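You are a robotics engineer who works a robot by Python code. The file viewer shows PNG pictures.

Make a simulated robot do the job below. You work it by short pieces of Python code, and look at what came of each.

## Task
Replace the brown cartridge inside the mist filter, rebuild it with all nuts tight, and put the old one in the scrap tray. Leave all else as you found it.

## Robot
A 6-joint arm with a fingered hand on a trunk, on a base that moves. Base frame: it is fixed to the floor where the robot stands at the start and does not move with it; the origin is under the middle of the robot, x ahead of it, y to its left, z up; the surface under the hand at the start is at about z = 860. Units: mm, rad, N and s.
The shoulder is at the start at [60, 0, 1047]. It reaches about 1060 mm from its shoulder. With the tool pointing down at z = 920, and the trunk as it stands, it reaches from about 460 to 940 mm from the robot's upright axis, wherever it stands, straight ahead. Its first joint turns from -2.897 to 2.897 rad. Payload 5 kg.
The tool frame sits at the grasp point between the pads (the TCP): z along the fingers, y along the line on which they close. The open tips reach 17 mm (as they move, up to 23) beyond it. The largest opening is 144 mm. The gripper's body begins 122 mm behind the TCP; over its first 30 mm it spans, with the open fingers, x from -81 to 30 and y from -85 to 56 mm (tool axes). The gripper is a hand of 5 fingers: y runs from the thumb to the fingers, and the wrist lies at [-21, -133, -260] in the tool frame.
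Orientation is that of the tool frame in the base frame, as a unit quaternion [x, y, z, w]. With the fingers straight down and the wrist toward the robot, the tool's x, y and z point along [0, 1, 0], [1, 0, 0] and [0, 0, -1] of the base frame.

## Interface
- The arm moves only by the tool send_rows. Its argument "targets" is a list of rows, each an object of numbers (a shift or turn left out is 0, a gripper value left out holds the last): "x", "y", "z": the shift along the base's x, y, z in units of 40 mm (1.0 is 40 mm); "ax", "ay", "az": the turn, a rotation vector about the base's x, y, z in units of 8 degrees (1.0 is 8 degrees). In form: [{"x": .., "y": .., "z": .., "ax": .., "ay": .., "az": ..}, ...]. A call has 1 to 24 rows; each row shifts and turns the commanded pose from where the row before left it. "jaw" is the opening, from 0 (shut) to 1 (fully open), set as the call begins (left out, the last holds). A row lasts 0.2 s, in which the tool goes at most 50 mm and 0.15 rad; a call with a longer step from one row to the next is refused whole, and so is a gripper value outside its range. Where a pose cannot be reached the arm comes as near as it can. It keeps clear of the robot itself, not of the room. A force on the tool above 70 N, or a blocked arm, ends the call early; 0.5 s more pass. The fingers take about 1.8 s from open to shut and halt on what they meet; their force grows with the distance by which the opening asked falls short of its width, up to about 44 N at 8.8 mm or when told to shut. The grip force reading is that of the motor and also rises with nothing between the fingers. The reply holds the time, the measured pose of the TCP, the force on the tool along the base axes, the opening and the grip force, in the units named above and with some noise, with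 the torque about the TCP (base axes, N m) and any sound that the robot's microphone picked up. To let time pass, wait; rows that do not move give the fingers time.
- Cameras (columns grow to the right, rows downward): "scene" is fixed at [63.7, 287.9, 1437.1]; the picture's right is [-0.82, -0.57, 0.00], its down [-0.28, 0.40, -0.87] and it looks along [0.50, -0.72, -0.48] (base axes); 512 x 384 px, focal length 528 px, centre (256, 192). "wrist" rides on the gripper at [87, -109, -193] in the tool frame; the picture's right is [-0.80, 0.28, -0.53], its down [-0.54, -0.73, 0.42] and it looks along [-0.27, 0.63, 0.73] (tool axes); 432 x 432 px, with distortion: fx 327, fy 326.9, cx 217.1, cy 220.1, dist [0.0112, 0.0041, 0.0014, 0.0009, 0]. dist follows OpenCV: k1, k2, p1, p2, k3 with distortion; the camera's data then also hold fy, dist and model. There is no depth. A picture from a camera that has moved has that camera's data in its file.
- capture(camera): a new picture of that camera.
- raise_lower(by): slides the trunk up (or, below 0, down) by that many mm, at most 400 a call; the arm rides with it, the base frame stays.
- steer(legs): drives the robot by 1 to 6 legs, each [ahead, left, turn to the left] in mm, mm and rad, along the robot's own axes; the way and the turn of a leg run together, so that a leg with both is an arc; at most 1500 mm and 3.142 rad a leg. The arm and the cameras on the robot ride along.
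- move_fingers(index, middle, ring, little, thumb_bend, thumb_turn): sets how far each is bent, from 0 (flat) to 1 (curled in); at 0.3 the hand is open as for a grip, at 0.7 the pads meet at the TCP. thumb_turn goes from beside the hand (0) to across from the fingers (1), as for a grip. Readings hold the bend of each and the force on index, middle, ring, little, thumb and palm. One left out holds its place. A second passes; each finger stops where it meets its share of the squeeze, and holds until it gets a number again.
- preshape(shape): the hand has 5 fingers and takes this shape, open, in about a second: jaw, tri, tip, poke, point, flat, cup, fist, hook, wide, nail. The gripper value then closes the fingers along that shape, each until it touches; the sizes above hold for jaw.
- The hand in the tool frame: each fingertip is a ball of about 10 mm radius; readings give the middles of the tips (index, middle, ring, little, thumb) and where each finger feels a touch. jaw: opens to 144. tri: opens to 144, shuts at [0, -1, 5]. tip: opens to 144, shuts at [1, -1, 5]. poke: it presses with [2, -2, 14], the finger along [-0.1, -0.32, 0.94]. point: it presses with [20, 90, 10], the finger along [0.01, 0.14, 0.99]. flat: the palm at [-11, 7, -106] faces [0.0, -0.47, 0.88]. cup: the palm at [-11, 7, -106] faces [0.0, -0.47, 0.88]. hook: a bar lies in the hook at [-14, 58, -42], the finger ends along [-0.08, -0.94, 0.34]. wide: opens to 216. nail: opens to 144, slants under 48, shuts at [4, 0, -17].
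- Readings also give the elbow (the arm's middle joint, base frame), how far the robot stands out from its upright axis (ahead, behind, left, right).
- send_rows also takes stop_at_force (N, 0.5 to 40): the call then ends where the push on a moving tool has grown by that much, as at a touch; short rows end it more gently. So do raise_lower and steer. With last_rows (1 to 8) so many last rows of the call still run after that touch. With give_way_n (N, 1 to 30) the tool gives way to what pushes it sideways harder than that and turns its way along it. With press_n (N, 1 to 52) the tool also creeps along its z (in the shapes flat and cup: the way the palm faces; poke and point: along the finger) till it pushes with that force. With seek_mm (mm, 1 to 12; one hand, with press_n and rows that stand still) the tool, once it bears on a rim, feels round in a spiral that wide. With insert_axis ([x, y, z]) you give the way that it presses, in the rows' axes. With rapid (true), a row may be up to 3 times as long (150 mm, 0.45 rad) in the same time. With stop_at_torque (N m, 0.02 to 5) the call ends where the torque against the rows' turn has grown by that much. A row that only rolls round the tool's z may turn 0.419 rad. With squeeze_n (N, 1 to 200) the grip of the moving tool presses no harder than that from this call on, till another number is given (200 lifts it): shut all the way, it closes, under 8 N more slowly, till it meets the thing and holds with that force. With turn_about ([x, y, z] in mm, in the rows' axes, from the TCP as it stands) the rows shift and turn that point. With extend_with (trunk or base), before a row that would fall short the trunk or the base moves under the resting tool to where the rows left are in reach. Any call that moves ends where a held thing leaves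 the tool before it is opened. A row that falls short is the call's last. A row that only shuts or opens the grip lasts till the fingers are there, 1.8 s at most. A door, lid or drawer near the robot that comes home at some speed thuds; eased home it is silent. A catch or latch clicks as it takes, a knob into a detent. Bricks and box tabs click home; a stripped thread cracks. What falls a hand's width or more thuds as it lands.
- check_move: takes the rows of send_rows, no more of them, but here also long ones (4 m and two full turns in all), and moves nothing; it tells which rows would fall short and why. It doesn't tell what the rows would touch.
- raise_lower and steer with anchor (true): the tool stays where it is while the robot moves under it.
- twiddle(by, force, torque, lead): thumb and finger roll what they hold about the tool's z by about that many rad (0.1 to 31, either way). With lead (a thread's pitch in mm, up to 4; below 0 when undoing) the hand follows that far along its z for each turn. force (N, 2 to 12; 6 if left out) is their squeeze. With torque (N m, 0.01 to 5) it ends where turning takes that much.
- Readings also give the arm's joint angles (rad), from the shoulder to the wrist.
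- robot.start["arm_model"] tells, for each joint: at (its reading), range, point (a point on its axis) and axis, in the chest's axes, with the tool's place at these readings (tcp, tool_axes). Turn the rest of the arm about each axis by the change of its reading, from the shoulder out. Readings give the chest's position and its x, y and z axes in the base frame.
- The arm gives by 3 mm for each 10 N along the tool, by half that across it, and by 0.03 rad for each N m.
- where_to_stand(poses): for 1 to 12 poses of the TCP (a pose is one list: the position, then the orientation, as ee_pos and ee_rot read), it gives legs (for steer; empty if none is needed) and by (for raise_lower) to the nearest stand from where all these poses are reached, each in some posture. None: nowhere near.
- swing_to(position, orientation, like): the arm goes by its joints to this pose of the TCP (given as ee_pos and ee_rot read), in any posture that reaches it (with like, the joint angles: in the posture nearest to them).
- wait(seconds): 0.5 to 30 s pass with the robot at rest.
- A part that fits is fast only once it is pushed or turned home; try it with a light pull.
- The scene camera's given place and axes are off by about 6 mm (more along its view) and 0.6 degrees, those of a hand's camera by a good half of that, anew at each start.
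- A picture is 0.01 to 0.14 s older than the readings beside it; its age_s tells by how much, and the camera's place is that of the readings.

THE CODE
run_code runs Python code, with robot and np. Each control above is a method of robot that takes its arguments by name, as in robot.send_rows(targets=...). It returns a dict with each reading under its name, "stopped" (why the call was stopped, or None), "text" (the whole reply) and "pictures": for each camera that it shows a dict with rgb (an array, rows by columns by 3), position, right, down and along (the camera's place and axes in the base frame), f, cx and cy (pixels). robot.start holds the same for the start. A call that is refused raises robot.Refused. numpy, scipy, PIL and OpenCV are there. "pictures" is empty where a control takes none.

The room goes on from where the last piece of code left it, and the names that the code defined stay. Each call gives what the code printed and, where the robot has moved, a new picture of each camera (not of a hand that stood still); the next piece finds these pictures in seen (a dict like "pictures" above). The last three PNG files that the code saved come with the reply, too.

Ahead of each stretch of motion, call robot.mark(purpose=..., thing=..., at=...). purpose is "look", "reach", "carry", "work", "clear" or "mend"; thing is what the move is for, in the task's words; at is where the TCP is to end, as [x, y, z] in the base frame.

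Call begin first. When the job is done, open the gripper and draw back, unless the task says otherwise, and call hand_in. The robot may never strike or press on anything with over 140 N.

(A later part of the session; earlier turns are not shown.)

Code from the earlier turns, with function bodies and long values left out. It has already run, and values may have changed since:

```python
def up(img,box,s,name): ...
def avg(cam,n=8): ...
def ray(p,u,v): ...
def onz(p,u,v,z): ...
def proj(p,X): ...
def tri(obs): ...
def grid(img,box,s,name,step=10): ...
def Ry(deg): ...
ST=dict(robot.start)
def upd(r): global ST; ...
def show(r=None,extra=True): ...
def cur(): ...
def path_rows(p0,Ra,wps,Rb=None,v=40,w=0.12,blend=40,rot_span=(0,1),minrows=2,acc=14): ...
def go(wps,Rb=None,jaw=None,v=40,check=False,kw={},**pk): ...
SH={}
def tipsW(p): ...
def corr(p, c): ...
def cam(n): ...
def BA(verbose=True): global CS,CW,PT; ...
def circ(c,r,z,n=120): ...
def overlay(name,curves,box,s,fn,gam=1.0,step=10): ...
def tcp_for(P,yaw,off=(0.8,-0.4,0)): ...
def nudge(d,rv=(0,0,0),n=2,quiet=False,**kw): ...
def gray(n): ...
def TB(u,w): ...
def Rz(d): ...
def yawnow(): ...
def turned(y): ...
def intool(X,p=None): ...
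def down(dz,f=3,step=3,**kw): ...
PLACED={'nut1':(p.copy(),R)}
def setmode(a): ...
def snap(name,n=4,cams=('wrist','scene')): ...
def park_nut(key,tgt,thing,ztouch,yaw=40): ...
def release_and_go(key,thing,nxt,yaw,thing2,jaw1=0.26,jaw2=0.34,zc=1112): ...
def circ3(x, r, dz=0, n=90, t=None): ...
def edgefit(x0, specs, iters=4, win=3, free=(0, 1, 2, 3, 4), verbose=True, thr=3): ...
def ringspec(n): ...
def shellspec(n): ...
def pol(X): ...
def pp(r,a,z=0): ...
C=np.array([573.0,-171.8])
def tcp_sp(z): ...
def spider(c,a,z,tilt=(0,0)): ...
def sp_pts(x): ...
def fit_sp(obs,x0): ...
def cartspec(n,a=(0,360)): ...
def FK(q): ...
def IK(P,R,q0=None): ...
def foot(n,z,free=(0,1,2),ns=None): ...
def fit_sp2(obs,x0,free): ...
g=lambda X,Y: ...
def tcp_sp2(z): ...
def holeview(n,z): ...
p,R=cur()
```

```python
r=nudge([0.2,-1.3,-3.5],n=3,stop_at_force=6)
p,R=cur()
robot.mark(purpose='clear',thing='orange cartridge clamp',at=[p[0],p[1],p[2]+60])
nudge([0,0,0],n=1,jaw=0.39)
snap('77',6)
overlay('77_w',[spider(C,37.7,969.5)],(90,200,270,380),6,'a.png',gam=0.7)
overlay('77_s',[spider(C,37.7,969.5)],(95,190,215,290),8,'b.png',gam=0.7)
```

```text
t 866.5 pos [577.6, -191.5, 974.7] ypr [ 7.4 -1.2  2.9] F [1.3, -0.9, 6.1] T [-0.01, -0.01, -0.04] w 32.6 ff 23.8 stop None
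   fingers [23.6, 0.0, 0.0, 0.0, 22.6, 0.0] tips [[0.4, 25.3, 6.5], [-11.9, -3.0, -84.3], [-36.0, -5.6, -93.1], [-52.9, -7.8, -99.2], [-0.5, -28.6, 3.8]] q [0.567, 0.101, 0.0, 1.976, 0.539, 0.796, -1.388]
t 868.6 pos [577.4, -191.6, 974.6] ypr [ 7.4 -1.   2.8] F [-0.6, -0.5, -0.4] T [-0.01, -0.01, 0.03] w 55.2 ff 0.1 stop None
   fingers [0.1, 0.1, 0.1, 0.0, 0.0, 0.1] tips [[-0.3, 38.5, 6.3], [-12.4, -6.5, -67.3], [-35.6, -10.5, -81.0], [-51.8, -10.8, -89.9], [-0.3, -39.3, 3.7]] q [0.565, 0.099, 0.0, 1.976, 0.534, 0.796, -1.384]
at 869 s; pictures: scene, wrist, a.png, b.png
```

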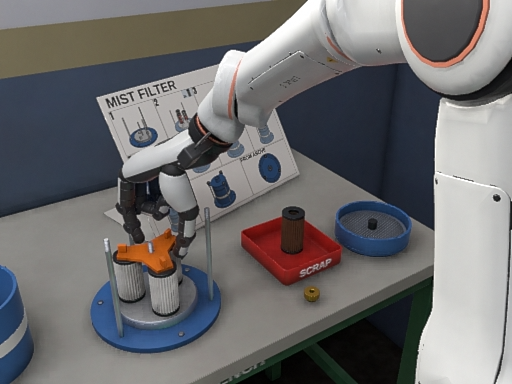

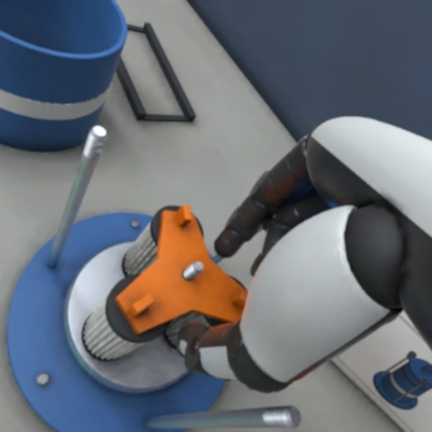

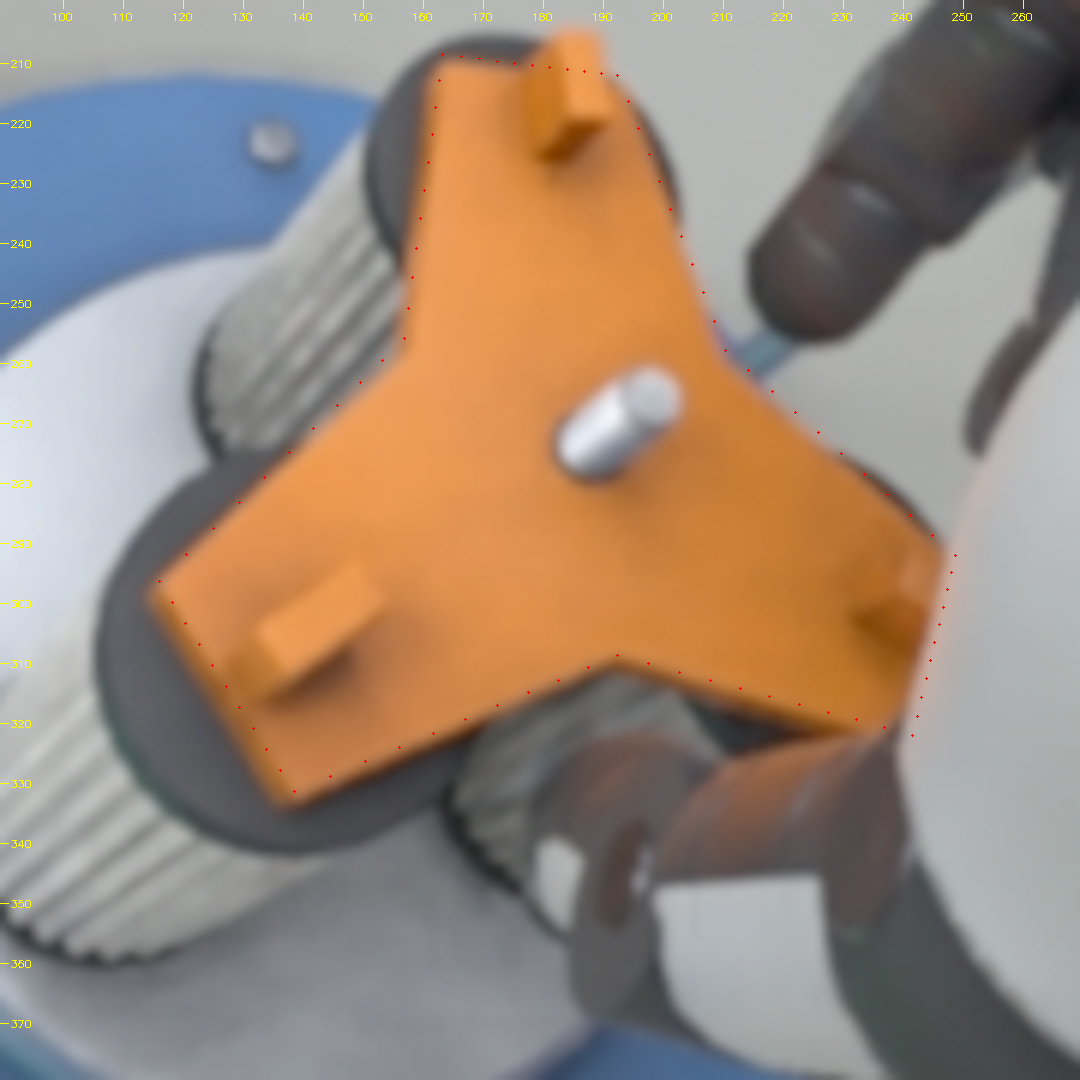

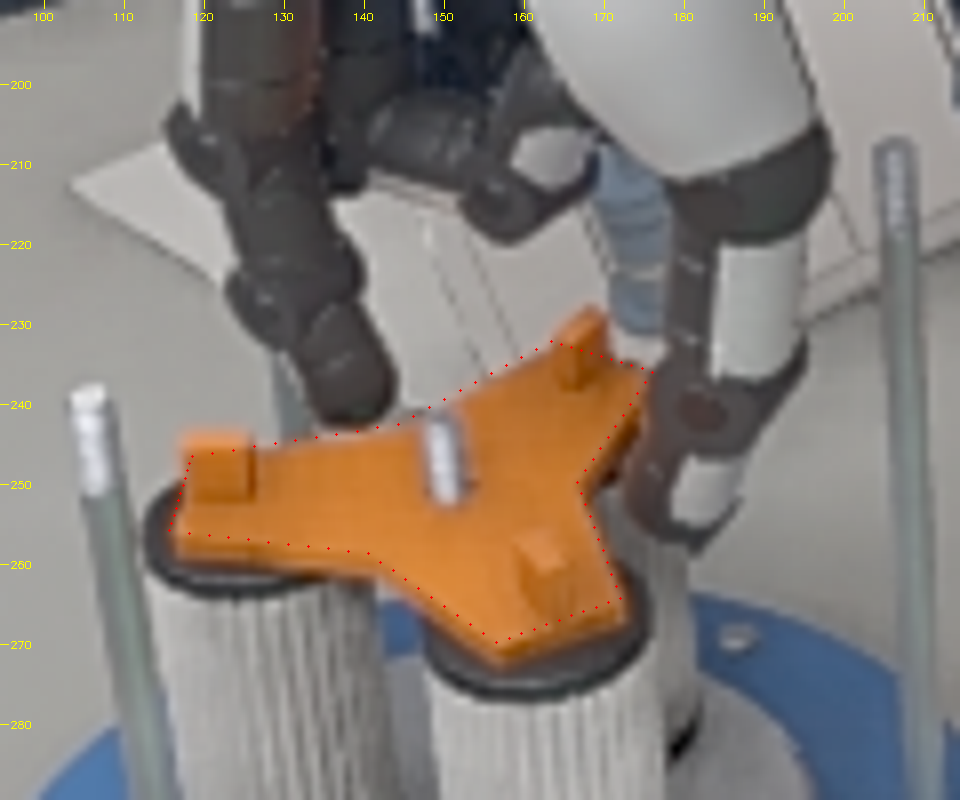

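```python
grid((255*(SH['brassb_w']['rgb']/255.)**.7).astype(np.uint8),(180,255,250,325),8,'b.png',step=5)
p0,Rb=PLACED['brass']; BN=p0+Rb.apply([1.0,-0.8,1.1]); print(BN)
p,R=cur()
t=tcp_for([BN[0],BN[1],900],10,(0.5,-0.6,0))
robot.mark(purpose='reach',thing='brass nut of the mist filter',at=[t[0],t[1],879])
go([p[0],p[1],1005],None,v=14,kw=dict(stop_at_force=5))
go([[p[0],p[1],1120],[t[0],t[1],1110],t],10,blend=55,rot_span=(0.2,0.8),jaw=0.26)
snap('78',6)
overlay('78_w',[circ(BN,13,BN[2],24),[BN],tipsW(SH['78_w'])[[0,4]]],(150,230,250,350),8,'a.png',gam=0.7,step=5)
overlay('78_s',[circ(BN,13,BN[2],24),[BN],tipsW(SH['78_w'])[[0,4]]],(280,250,350,315),10,'c.png',gam=0.7,step=5)
```

```text
[ 375.4 -329.   877. ]
t 870.2 pos [576.7, -191.7, 1001.7] ypr [ 7.4 -1.1  2.8] F [1.2, -0.4, -0.1] T [0.03, 0.01, 0.0] w 55.2 ff 0.0 stop None
   fingers [0.0, 0.0, 0.1, 0.0, 0.0, 0.1] tips [[-0.3, 38.5, 6.3], [-12.4, -6.5, -67.3], [-34.8, -10.0, -78.9], [-52.0, -12.4, -87.9], [-0.3, -39.3, 3.7]] q [0.565, 0.073, 0.0, 1.936, 0.466, 0.853, -1.333]
t 874.1 pos [376.3, -330.5, 902.3] ypr [10.   0.   0.2] F [-0.4, 0.4, 0.0] T [0.05, -0.01, -0.01] w 36.0 ff 0.1 stop None
   fingers [0.0, 0.1, 0.0, 0.1, 0.1, 0.0] tips [[0.8, 28.0, 5.8], [-12.0, -5.6, -67.3], [-35.0, -9.8, -78.4], [-51.2, -12.9, -87.2], [0.2, -31.0, 3.6]] q [1.107, 0.112, 0.0, 2.152, 0.576, 1.025, -2.119]
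at 874 s; pictures: scene, wrist, b.png, a.png, c.png
```

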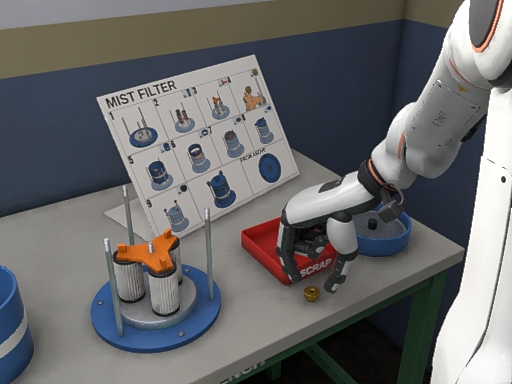

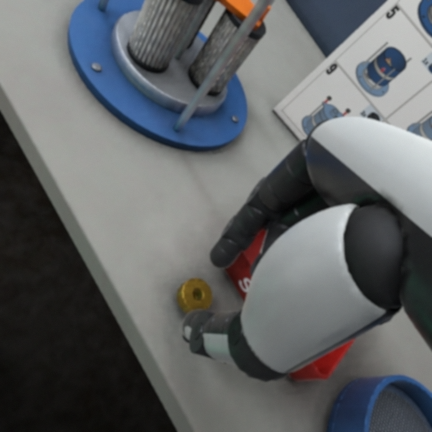

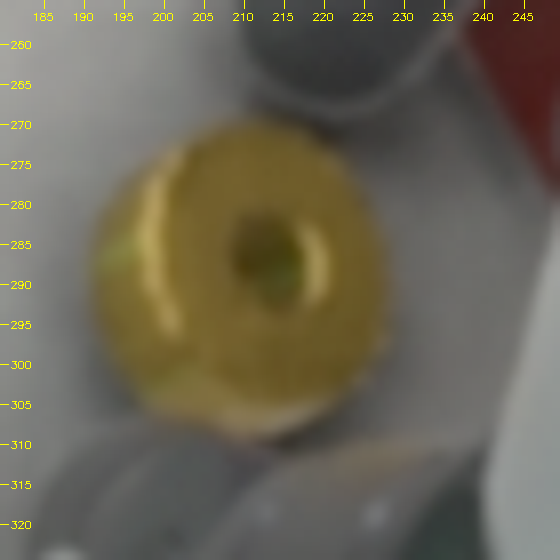

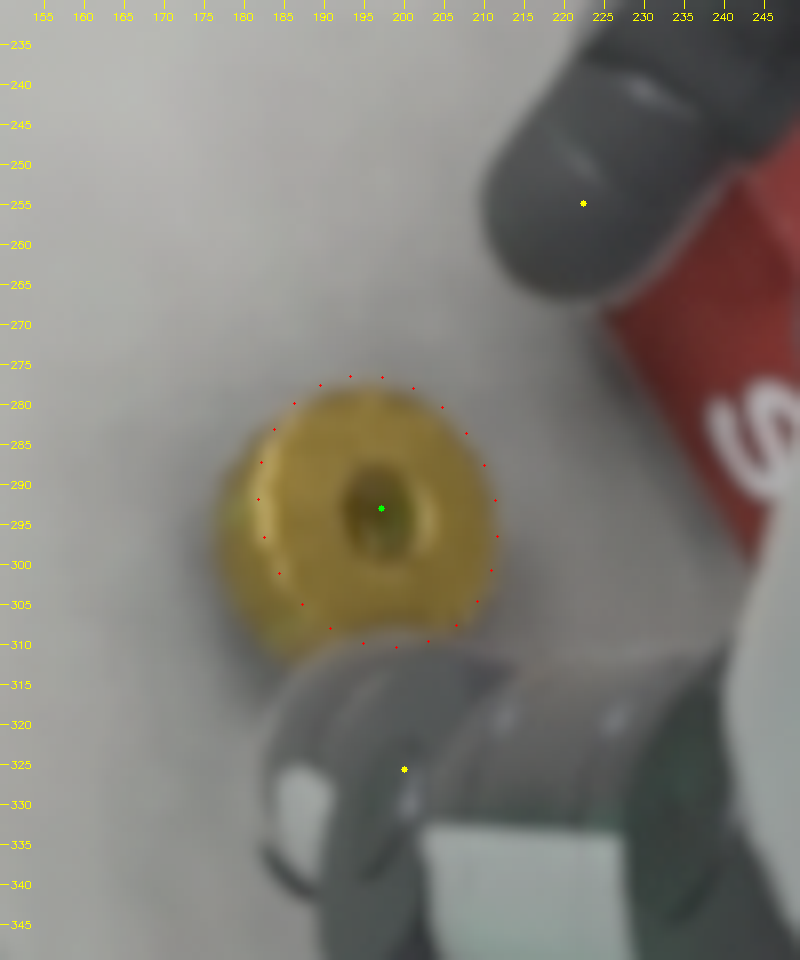

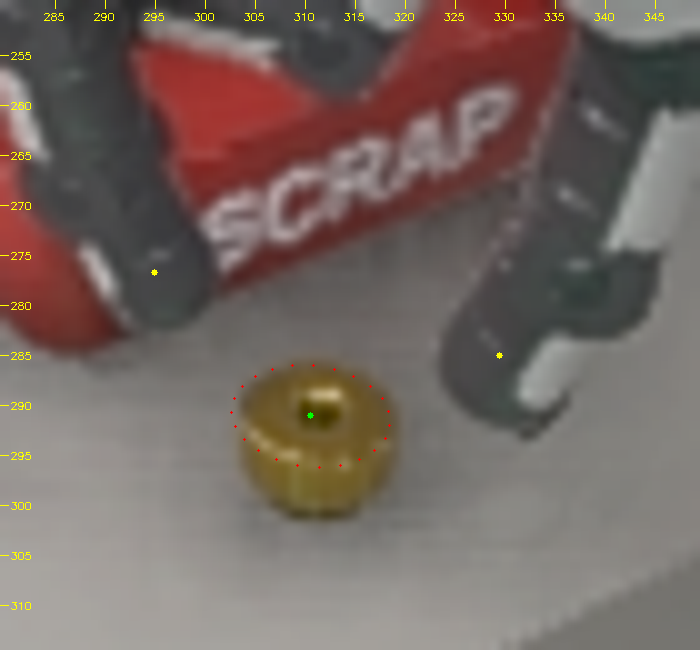

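```python
go(tcp_for([BN[0]-0.6,BN[1]-0.2,879.0],10,(0.5,-0.8,0)),10,v=10,kw=dict(stop_at_force=3))
r=nudge([0,0,0],n=1,jaw=0.0,squeeze_n=14); print(r['touch'])
snap('79',4)
p,R=cur()
X,e=tri([(cam('79_s'),311.3,290.7),(cam('79_w'),213.0,286.0)]); print(X,intool(X))
grid((255*(SH['79_w']['rgb']/255.)**.7).astype(np.uint8),(180,255,250,325),8,'a.png',step=5)
```

```text
t 876.0 pos [374.9, -328.6, 877.5] ypr [10.   0.   0.2] F [0.7, 0.9, 0.1] T [0.0, -0.02, 0.0] w 36.0 ff 0.1 stop stopped in row 4: the force on the tool changed by as much as was asked; the commanded pose now lies on the row's line, as far along as the tool got
   fingers [0.1, 0.0, 0.0, 0.1, 0.1, 0.0] tips [[0.8, 28.0, 5.8], [-12.0, -5.6, -67.3], [-35.0, -9.8, -78.4], [-51.2, -12.9, -87.2], [0.2, -31.0, 3.6]] q [1.105, 0.15, 0.0, 2.173, 0.63, 0.977, -2.166]
t 877.5 pos [374.9, -328.6, 877.4] ypr [10.   0.   0.2] F [-0.1, 0.8, -0.1] T [0.0, -0.01, 0.03] w 20.9 ff 14.0 stop None
   fingers [12.6, 0.0, 0.0, 0.0, 12.7, 0.1] tips [[0.6, 20.0, 6.2], [-12.0, -4.9, -74.9], [-35.2, -10.1, -85.7], [-52.4, -10.8, -95.4], [0.3, -21.5, 3.9]] q [1.105, 0.15, 0.0, 2.175, 0.63, 0.977, -2.166]
[[0.3, 13.2, 5.4], None, None, None, [1.7, -11.9, 3.7]]
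[ 372.9 -327.9  878.7] [ 1.1 -1.9 -1.3]
at 877 s; pictures: scene, wrist, a.png
```

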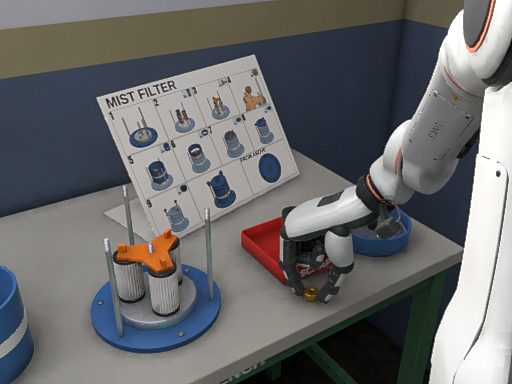

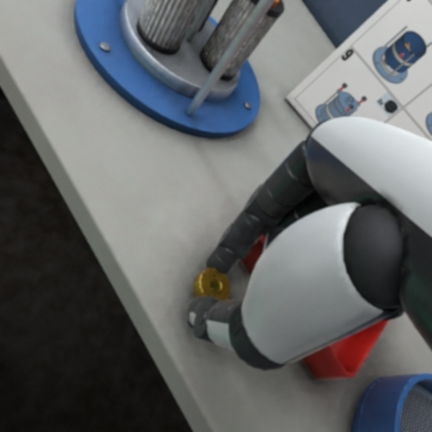

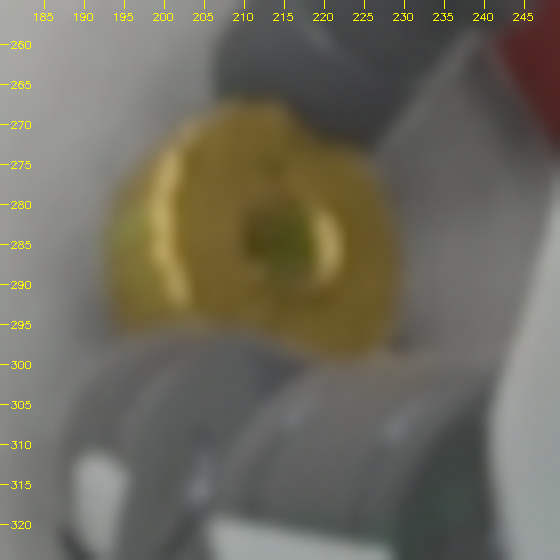

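```python
p,R=cur(); BOFF=np.array([0.6,-0.6,0])
STUD=np.array([573.3,-171.8,984.2])
t=tcp_for([STUD[0],STUD[1],1112],60,BOFF)
robot.mark(purpose='carry',thing='brass nut of the mist filter',at=[t[0],t[1],991])
go([[p[0],p[1],1100],[t[0]-40,t[1]-30,1118],t],60,blend=60,rot_span=(0.3,0.9))
r=upd(robot.raise_lower(by=-70)); show(r)
go(tcp_for([STUD[0],STUD[1],1005],60,BOFF),60,v=12)
print(ST['text'])
snap('80',8)
def nutview(n,Cn,z,r=13,sbox=None):
    cv=[circ(Cn,r,z,24),[np.r_[Cn[:2],z]],[Cn]]
    overlay(n+'_w',cv,(170,245,255,330),11,'a.png',gam=0.7,step=5)
    u=proj(cam(n+'_s'),Cn)[0].astype(int)
    overlay(n+'_s',cv,(u[0]-35,u[1]-35,u[0]+35,u[1]+25),14,'b.png',gam=0.7,step=5)
nutview('80',STUD,ST['ee_pos'][2])
print(SH['80_s']['position'])
```

```text
t 880.9 pos [575.0, -169.8, 1112.9] ypr [60.3  0.1  0. ] F [1.0, -0.1, -0.5] T [0.06, -0.04, -0.01] w 21.0 ff 14.1 stop None
   fingers [12.2, 0.1, 0.0, 0.0, 12.3, 0.1] tips [[0.6, 20.0, 6.2], [-11.9, -3.9, -84.1], [-34.8, -7.0, -93.3], [-51.7, -8.0, -99.6], [0.3, -21.5, 3.9]] q [0.565, 0.295, 0.0, 1.37, 0.061, 1.843, -2.246]
t 882.3 pos [575.9, -169.7, 1042.6] ypr [60.1 -0.1 -0. ] F [-0.2, -0.2, 0.0] T [-0.01, -0.02, 0.01] w 21.0 ff 14.3 stop None
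   fingers [12.3, 0.0, 0.0, 0.0, 12.3, 0.0] tips [[0.6, 20.0, 6.2], [-11.9, -3.9, -84.1], [-34.8, -7.0, -93.3], [-51.7, -8.0, -99.6], [0.3, -21.5, 3.9]] q [0.567, 0.295, 0.0, 1.37, 0.065, 1.841, -2.246]
t 883.7 pos [573.0, -172.9, 1005.2] ypr [60.1 -0.1  0.1] F [-0.5, -1.0, -1.1] T [-0.01, 0.03, -0.02] w 21.0 ff 14.2 stop None
   fingers [12.4, 0.0, 0.0, 0.0, 12.3, 0.0] tips [[0.6, 20.0, 6.2], [-11.9, -3.9, -84.1], [-34.8, -7.0, -93.3], [-51.7, -8.0, -99.6], [0.3, -21.5, 3.9]] q [0.571, 0.298, 0.0, 1.457, 0.113, 1.747, -2.262]
clock: 883.7
ee_pos: [573.0, -172.9, 1005.2]
ee_rot: [0.258, 0.966, 0.001, 0.001]
wrist_force: [-0.5, -1.0, -1.1]
torque: [-0.01, 0.03, -0.02]
width: 21.0
finger_force: 14.2
shape: tip
bend: [0.64, 1.0, 1.0, 1.0, 0.64, 1.0]
finger forces: [12.4, 0.0, 0.0, 0.0, 12.3, 0.0]
fingertips: [[0.6, 20.0, 6.2], [-11.9, -3.9, -84.1], [-34.8, -7.0, -93.3], [-51.7, -8.0, -99.6], [0.3, -21.5, 3.9]]
touch: [[-0.4, 13.8, 5.8], -, -, -, [1.3, -11.7, 4.5]]
joint angles: [0.571, 0.298, 0.0, 1.457, 0.113, 1.747, -2.262]
elbow: [180.4, -74.6, 1304.7]
joints allow a turn about the tool's z of: [3.84, -0.524]
trunk travel left (down, up): [-386.0, 204.0]
robot x, y, heading: [-2.3, -0.9, 0.001]
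stands out: [667.0, 319.0, 319.0, 364.0]
chest position: [1.2, -0.9, 977.0]
chest axes: [[1.0, 0.0, -0.001], [0.0, 1.0, 0.0003], [0.001, -0.0003, 1.0]]
[  63.7  287.9 1437.1]
at 884 s; pictures: scene, wrist, a.png, b.png
```

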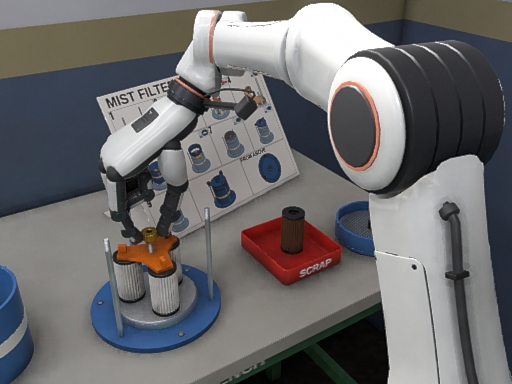

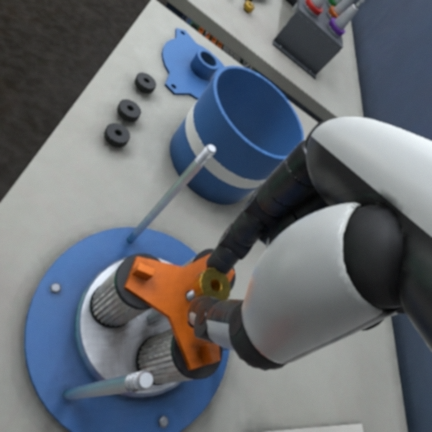

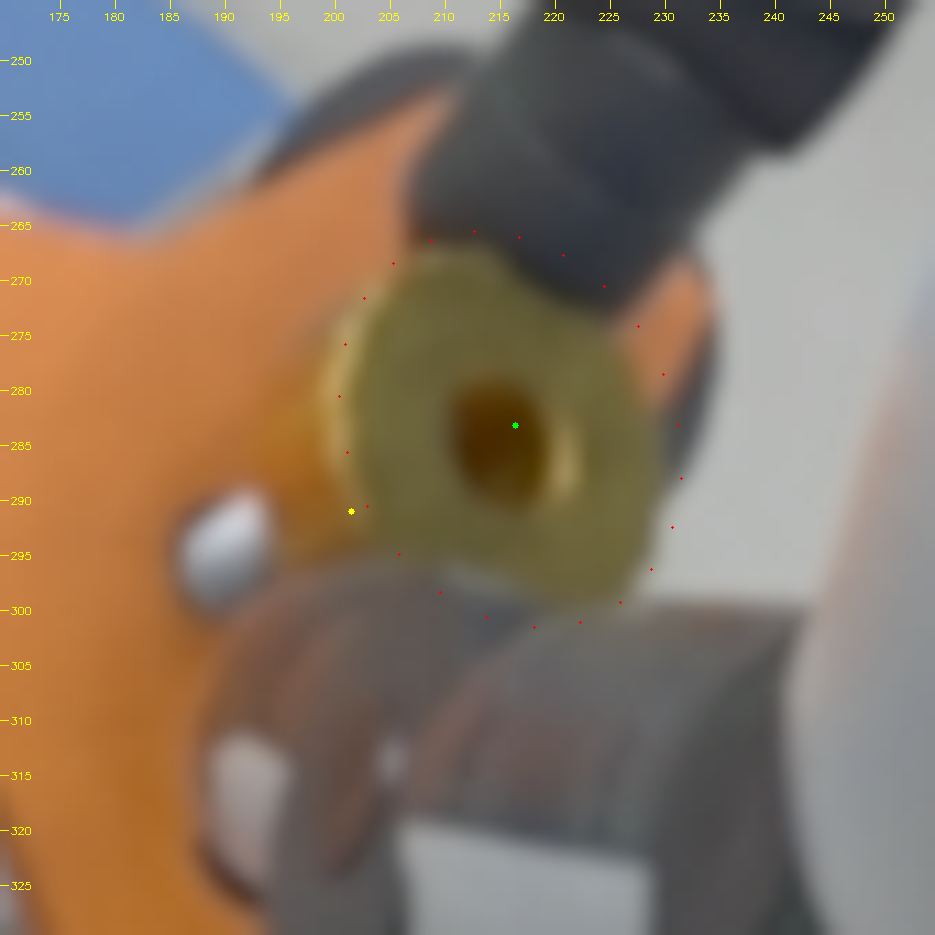

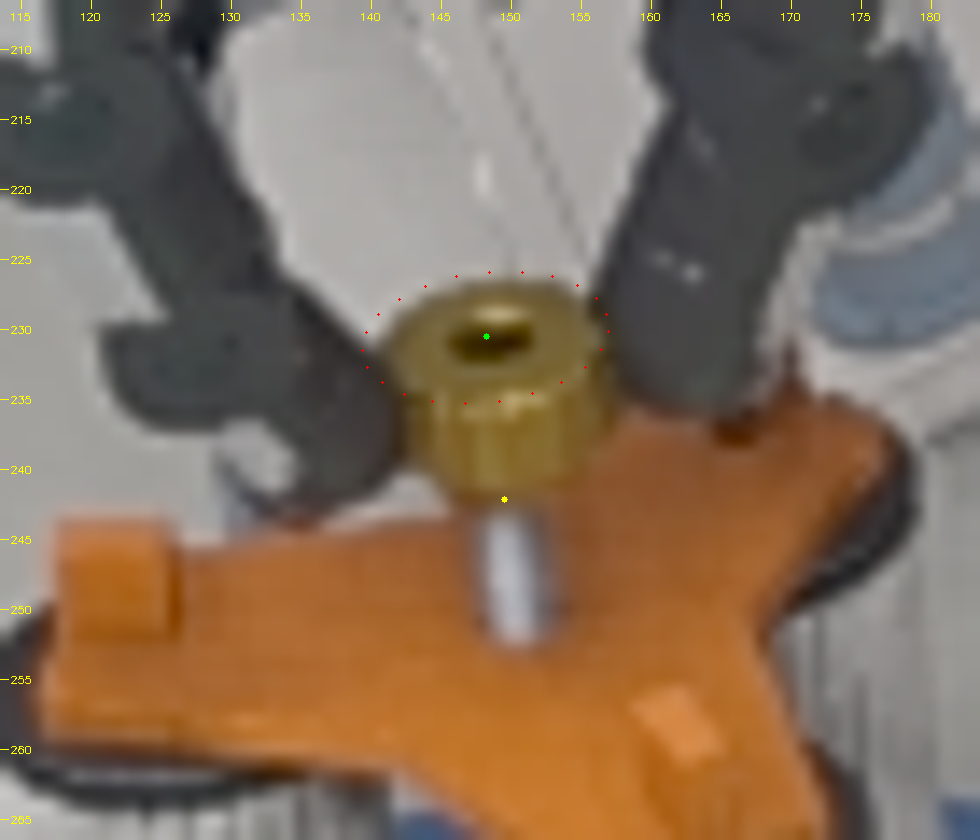

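```python
r=nudge([0.3,0.3,-20],n=12,stop_at_force=3)
snap('81',6); nutview('81',STUD,ST['ee_pos'][2])
```

```text
t 886.3 pos [573.5, -173.1, 990.7] ypr [60.1 -0.1  0.1] F [-0.9, 1.9, -0.6] T [0.0, -0.05, 0.04] w 19.5 ff 14.0 stop stopped in row 10: the force on the tool changed by as much as was asked; the commanded pose now lies on the row's line, as far along as the tool got
   fingers [13.4, 0.1, 0.0, 0.0, 11.8, 0.0] tips [[0.6, 20.0, 6.2], [-12.7, -3.3, -84.1], [-36.0, -6.6, -92.9], [-52.8, -8.4, -100.8], [0.8, -20.1, 4.5]] q [0.571, 0.304, 0.0, 1.485, 0.133, 1.712, -2.267]
at 886 s; pictures: scene, wrist, a.png, b.png
```

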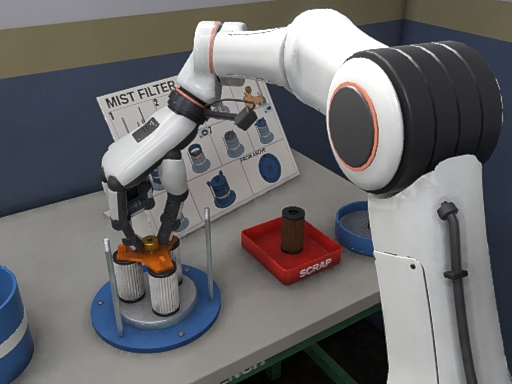

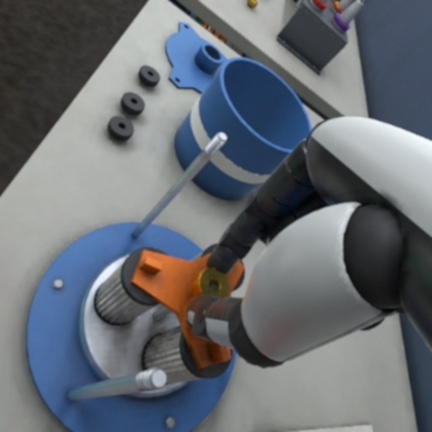

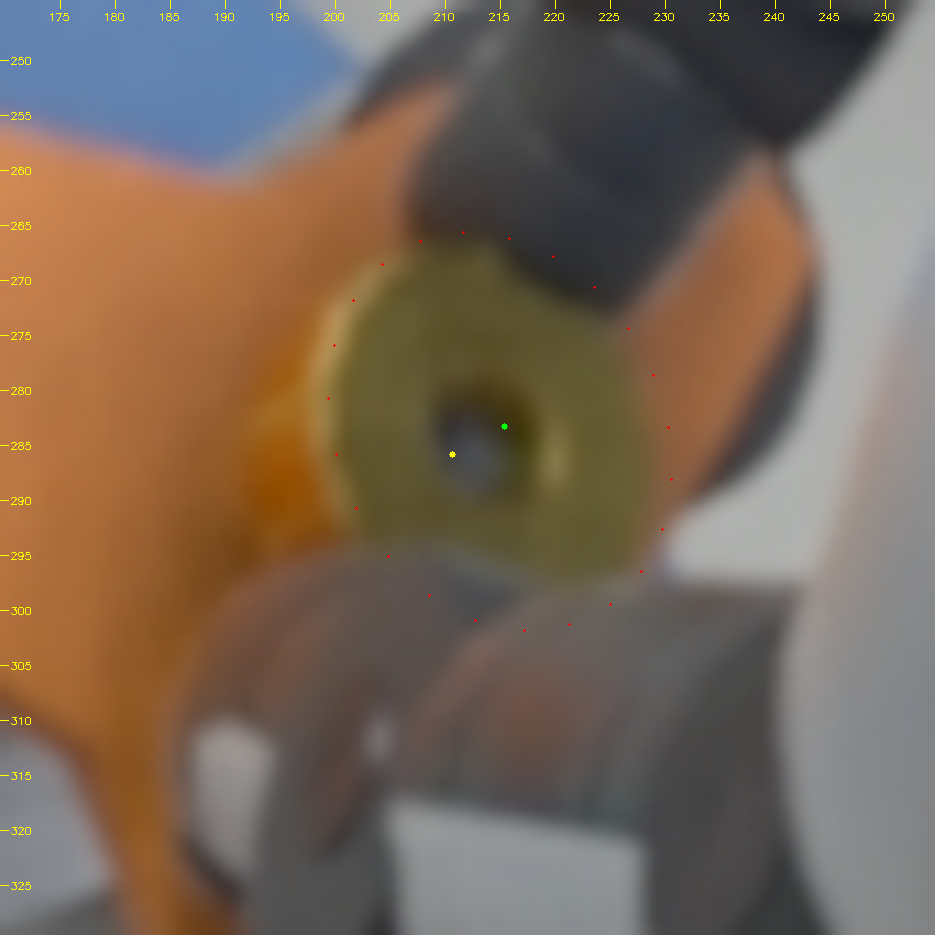

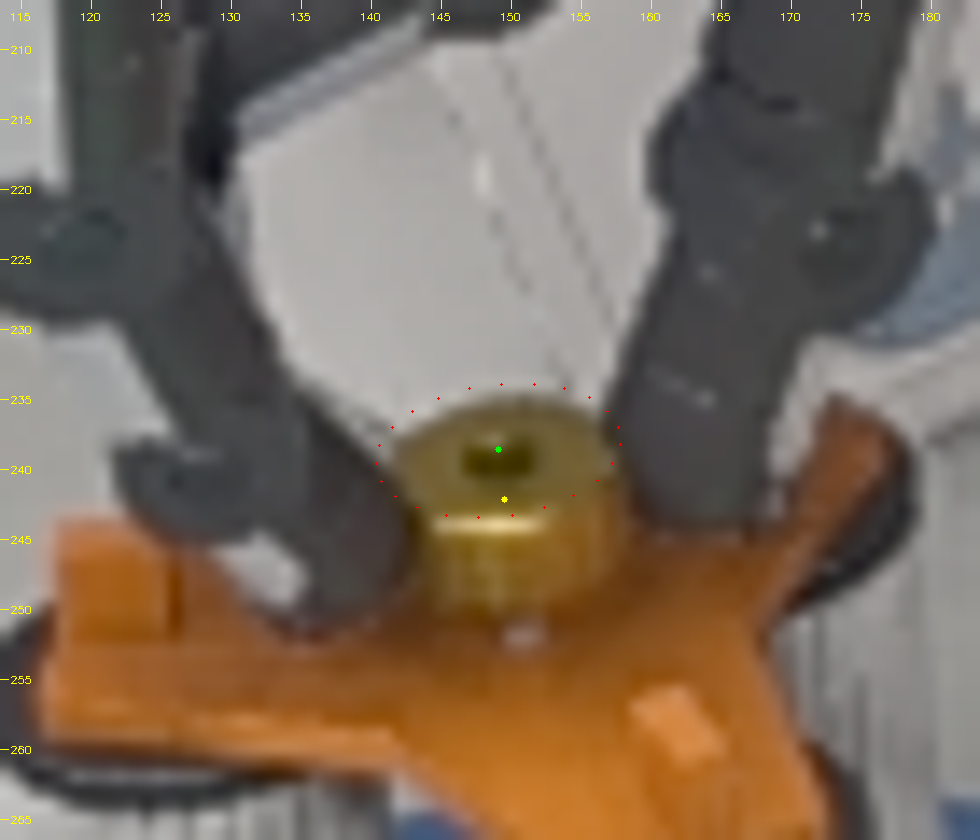

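```python
robot.mark(purpose='work',thing='brass nut of the mist filter',at=[573.3,-171.8,988])
rows=[dict(az=-v/8) for v in [4,7]+[8]*15+[6,3]]
print(robot.check_move(targets=rows)['text'])
r=upd(robot.send_rows(targets=rows,press_n=3,stop_at_torque=0.25)); print(r['text'])
snap('82',6); nutview('82',STUD,989.3)
```

```text
every row is in reach
fingertips at the last pose, as now bent (base frame): [[578.0, -192.0, 984.0], [561.0, -172.0, 1074.0], [537.0, -173.0, 1083.0], [520.0, -174.0, 1091.0], [571.0, -153.0, 987.0]]
clock: 890.5
ee_pos: [574.7, -171.4, 989.2]
ee_rot: [0.996, 0.087, 0.003, 0.0]
wrist_force: [1.1, 2.8, 2.8]
torque: [0.09, 0.01, 0.02]
width: 21.9
finger_force: 13.3
shape: tip
bend: [0.65, 1.0, 1.0, 1.0, 0.64, 1.0]
finger forces: [11.7, 0.0, 0.0, 0.1, 14.7, 0.1]
fingertips: [[0.6, 18.9, 5.4], [-12.7, -3.3, -84.1], [-36.0, -6.6, -92.9], [-52.8, -8.4, -100.8], [0.1, -21.8, 3.8]]
touch: [[-0.5, 11.8, 4.4], -, -, -, [0.8, -14.0, 4.1]]
joint angles: [0.096, 0.072, 0.0, 1.78, -1.075, 1.395, 1.138]
elbow: [125.3, -3.4, 1327.7]
joints allow a turn about the tool's z of: [1.396, -2.967]
trunk travel left (down, up): [-385.0, 205.0]
robot x, y, heading: [-2.3, -0.9, 0.001]
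stands out: [655.0, 319.0, 319.0, 319.0]
chest position: [2.6, 0.1, 976.2]
chest axes: [[1.0, 0.0, -0.0008], [0.0, 1.0, -0.0005], [0.0008, 0.0005, 1.0]]
at 891 s; pictures: scene, wrist, a.png, b.png
```

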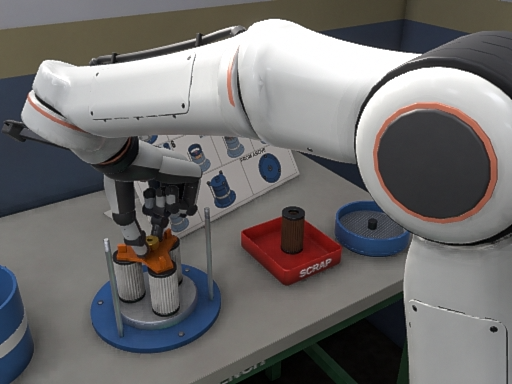

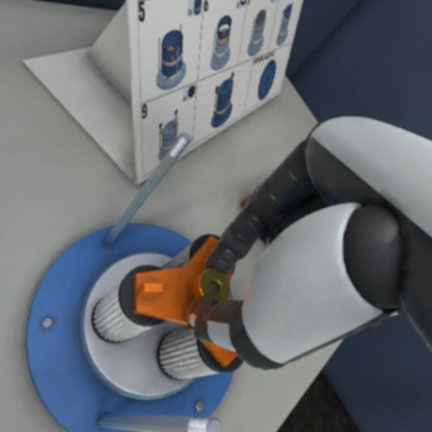

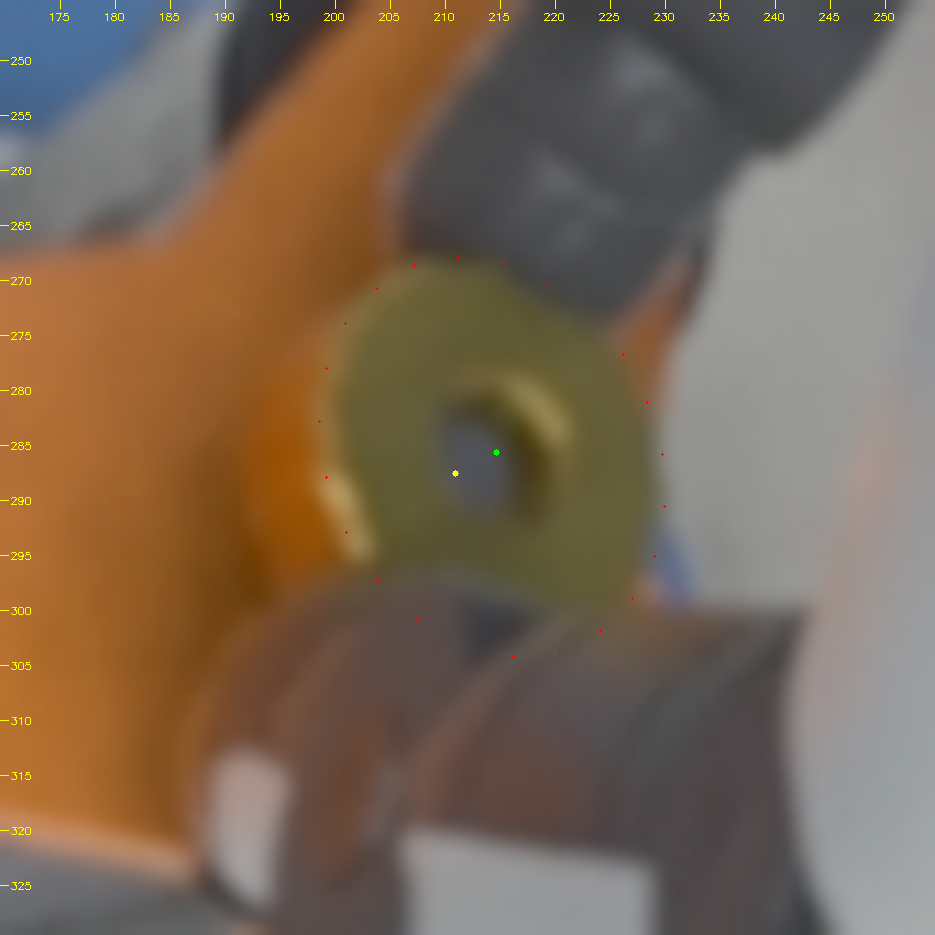

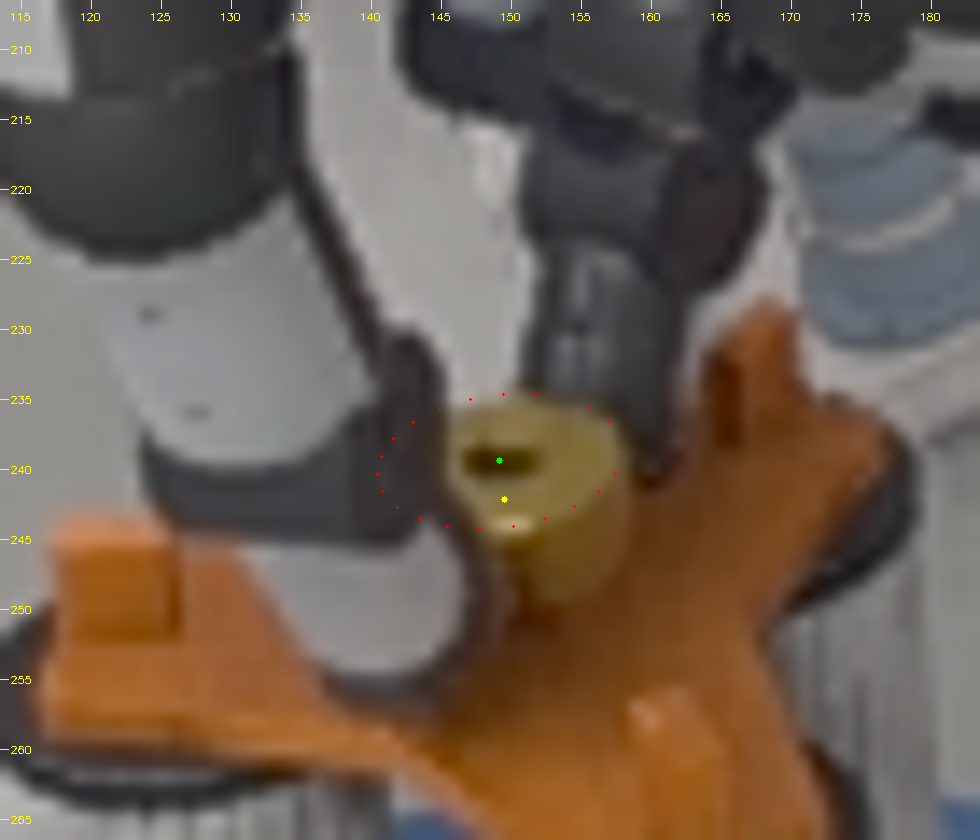

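```python
r=upd(robot.twiddle(by=31,lead=0.7,force=8,torque=0.15)); show(r); print(r['text'].split('\n')[-3:])
snap('83',8); nutview('83',STUD,985.7)
```

```text
t 949.8 pos [574.0, -171.5, 985.8] ypr [-80.   -0.1   0. ] F [-4.1, 1.0, 5.9] T [-0.34, 0.15, -0.21] w 32.5 ff 0.1 stop None
   fingers [0.0, 0.0, 0.0, 0.0, 0.0, 0.0] tips [[1.7, 22.3, 4.5], [-12.3, -4.8, -73.2], [-35.5, -8.9, -84.5], [-53.3, -8.7, -92.2], [0.8, -26.0, 3.7]] q [0.098, 0.075, 0.0, 1.784, -1.072, 1.391, 1.138]
['chest axes: [[1.0, 0.0, -0.0005], [0.0, 1.0, -0.0002], [0.0005, 0.0002, 1.0]]', 'fingers rolled: 24.417', 'strokes: 30']
at 950 s; pictures: scene, wrist, a.png, b.png
```

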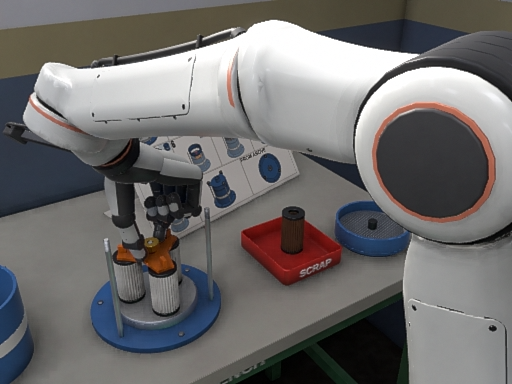

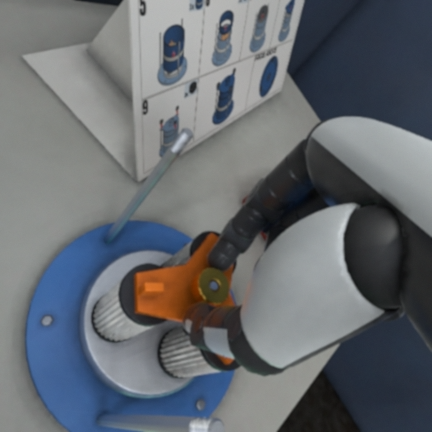

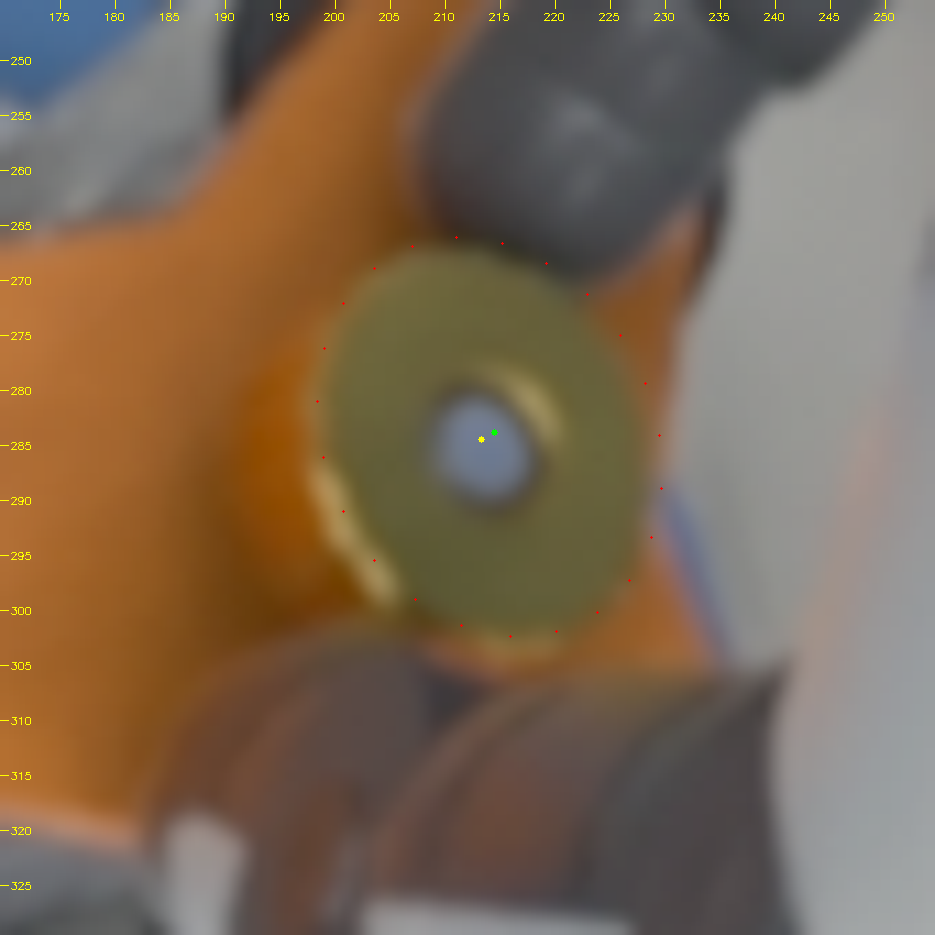

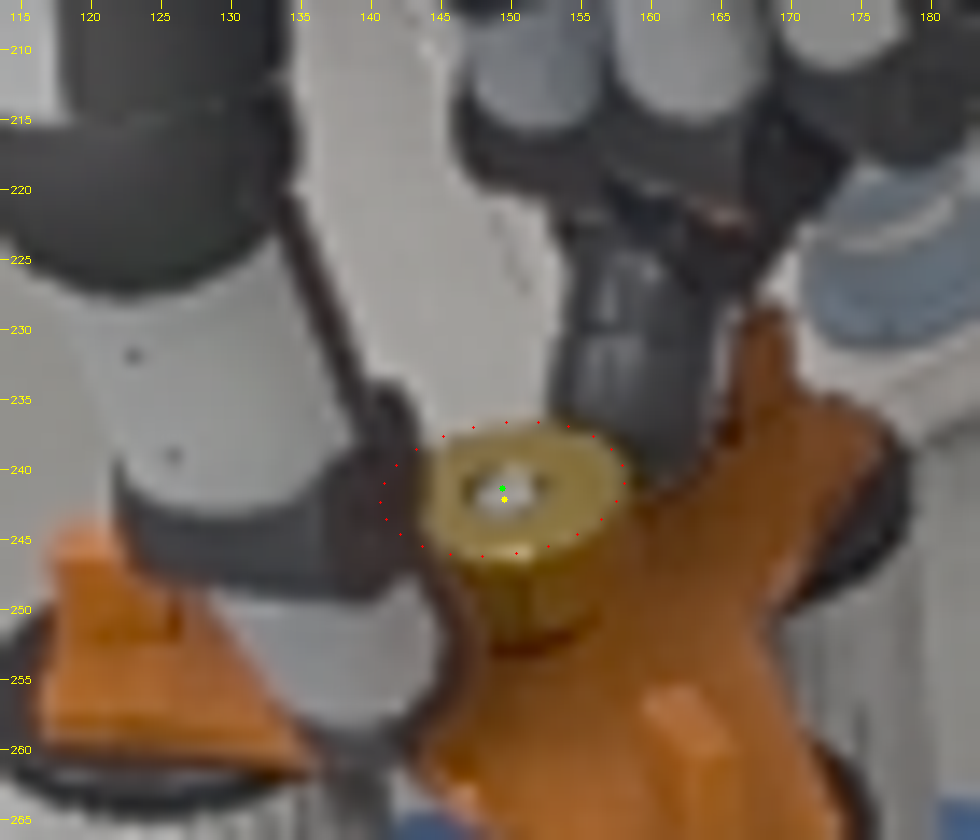

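```python
nudge([0,0,5],n=2)
go(tcp_for([STUD[0],STUD[1],989.0],15,(0.5,-0.5,0)),15,w=0.14,kw=dict(stop_at_force=6))
snap('84',4); nutview('84',STUD,985.7)
```

```text
t 950.9 pos [572.9, -173.1, 990.2] ypr [-79.9   0.   -0. ] F [-0.5, 0.0, 0.1] T [0.03, 0.05, -0.02] w 30.7 ff 0.0 stop None
   fingers [0.0, 0.1, 0.0, 0.1, 0.1, 0.0] tips [[-0.5, 24.7, 4.5], [-11.6, -4.9, -66.4], [-34.5, -9.6, -77.5], [-50.9, -10.6, -87.2], [0.1, -26.4, 4.2]] q [0.098, 0.073, 0.0, 1.777, -1.073, 1.401, 1.127]
t 954.3 pos [575.8, -171.7, 987.5] ypr [15.1  0.2 -0.1] F [0.3, 0.5, -0.7] T [-0.02, 0.01, -0.03] w 30.7 ff 0.0 stop None
   fingers [0.1, 0.0, 0.0, 0.0, 0.0, 0.0] tips [[-0.5, 24.7, 4.5], [-11.6, -4.9, -66.4], [-34.5, -9.6, -77.5], [-50.9, -10.6, -87.2], [0.1, -26.4, 4.2]] q [0.524, 0.026, 0.0, 1.834, 0.302, 1.033, -1.349]
at 954 s; pictures: scene, wrist, a.png, b.png
```

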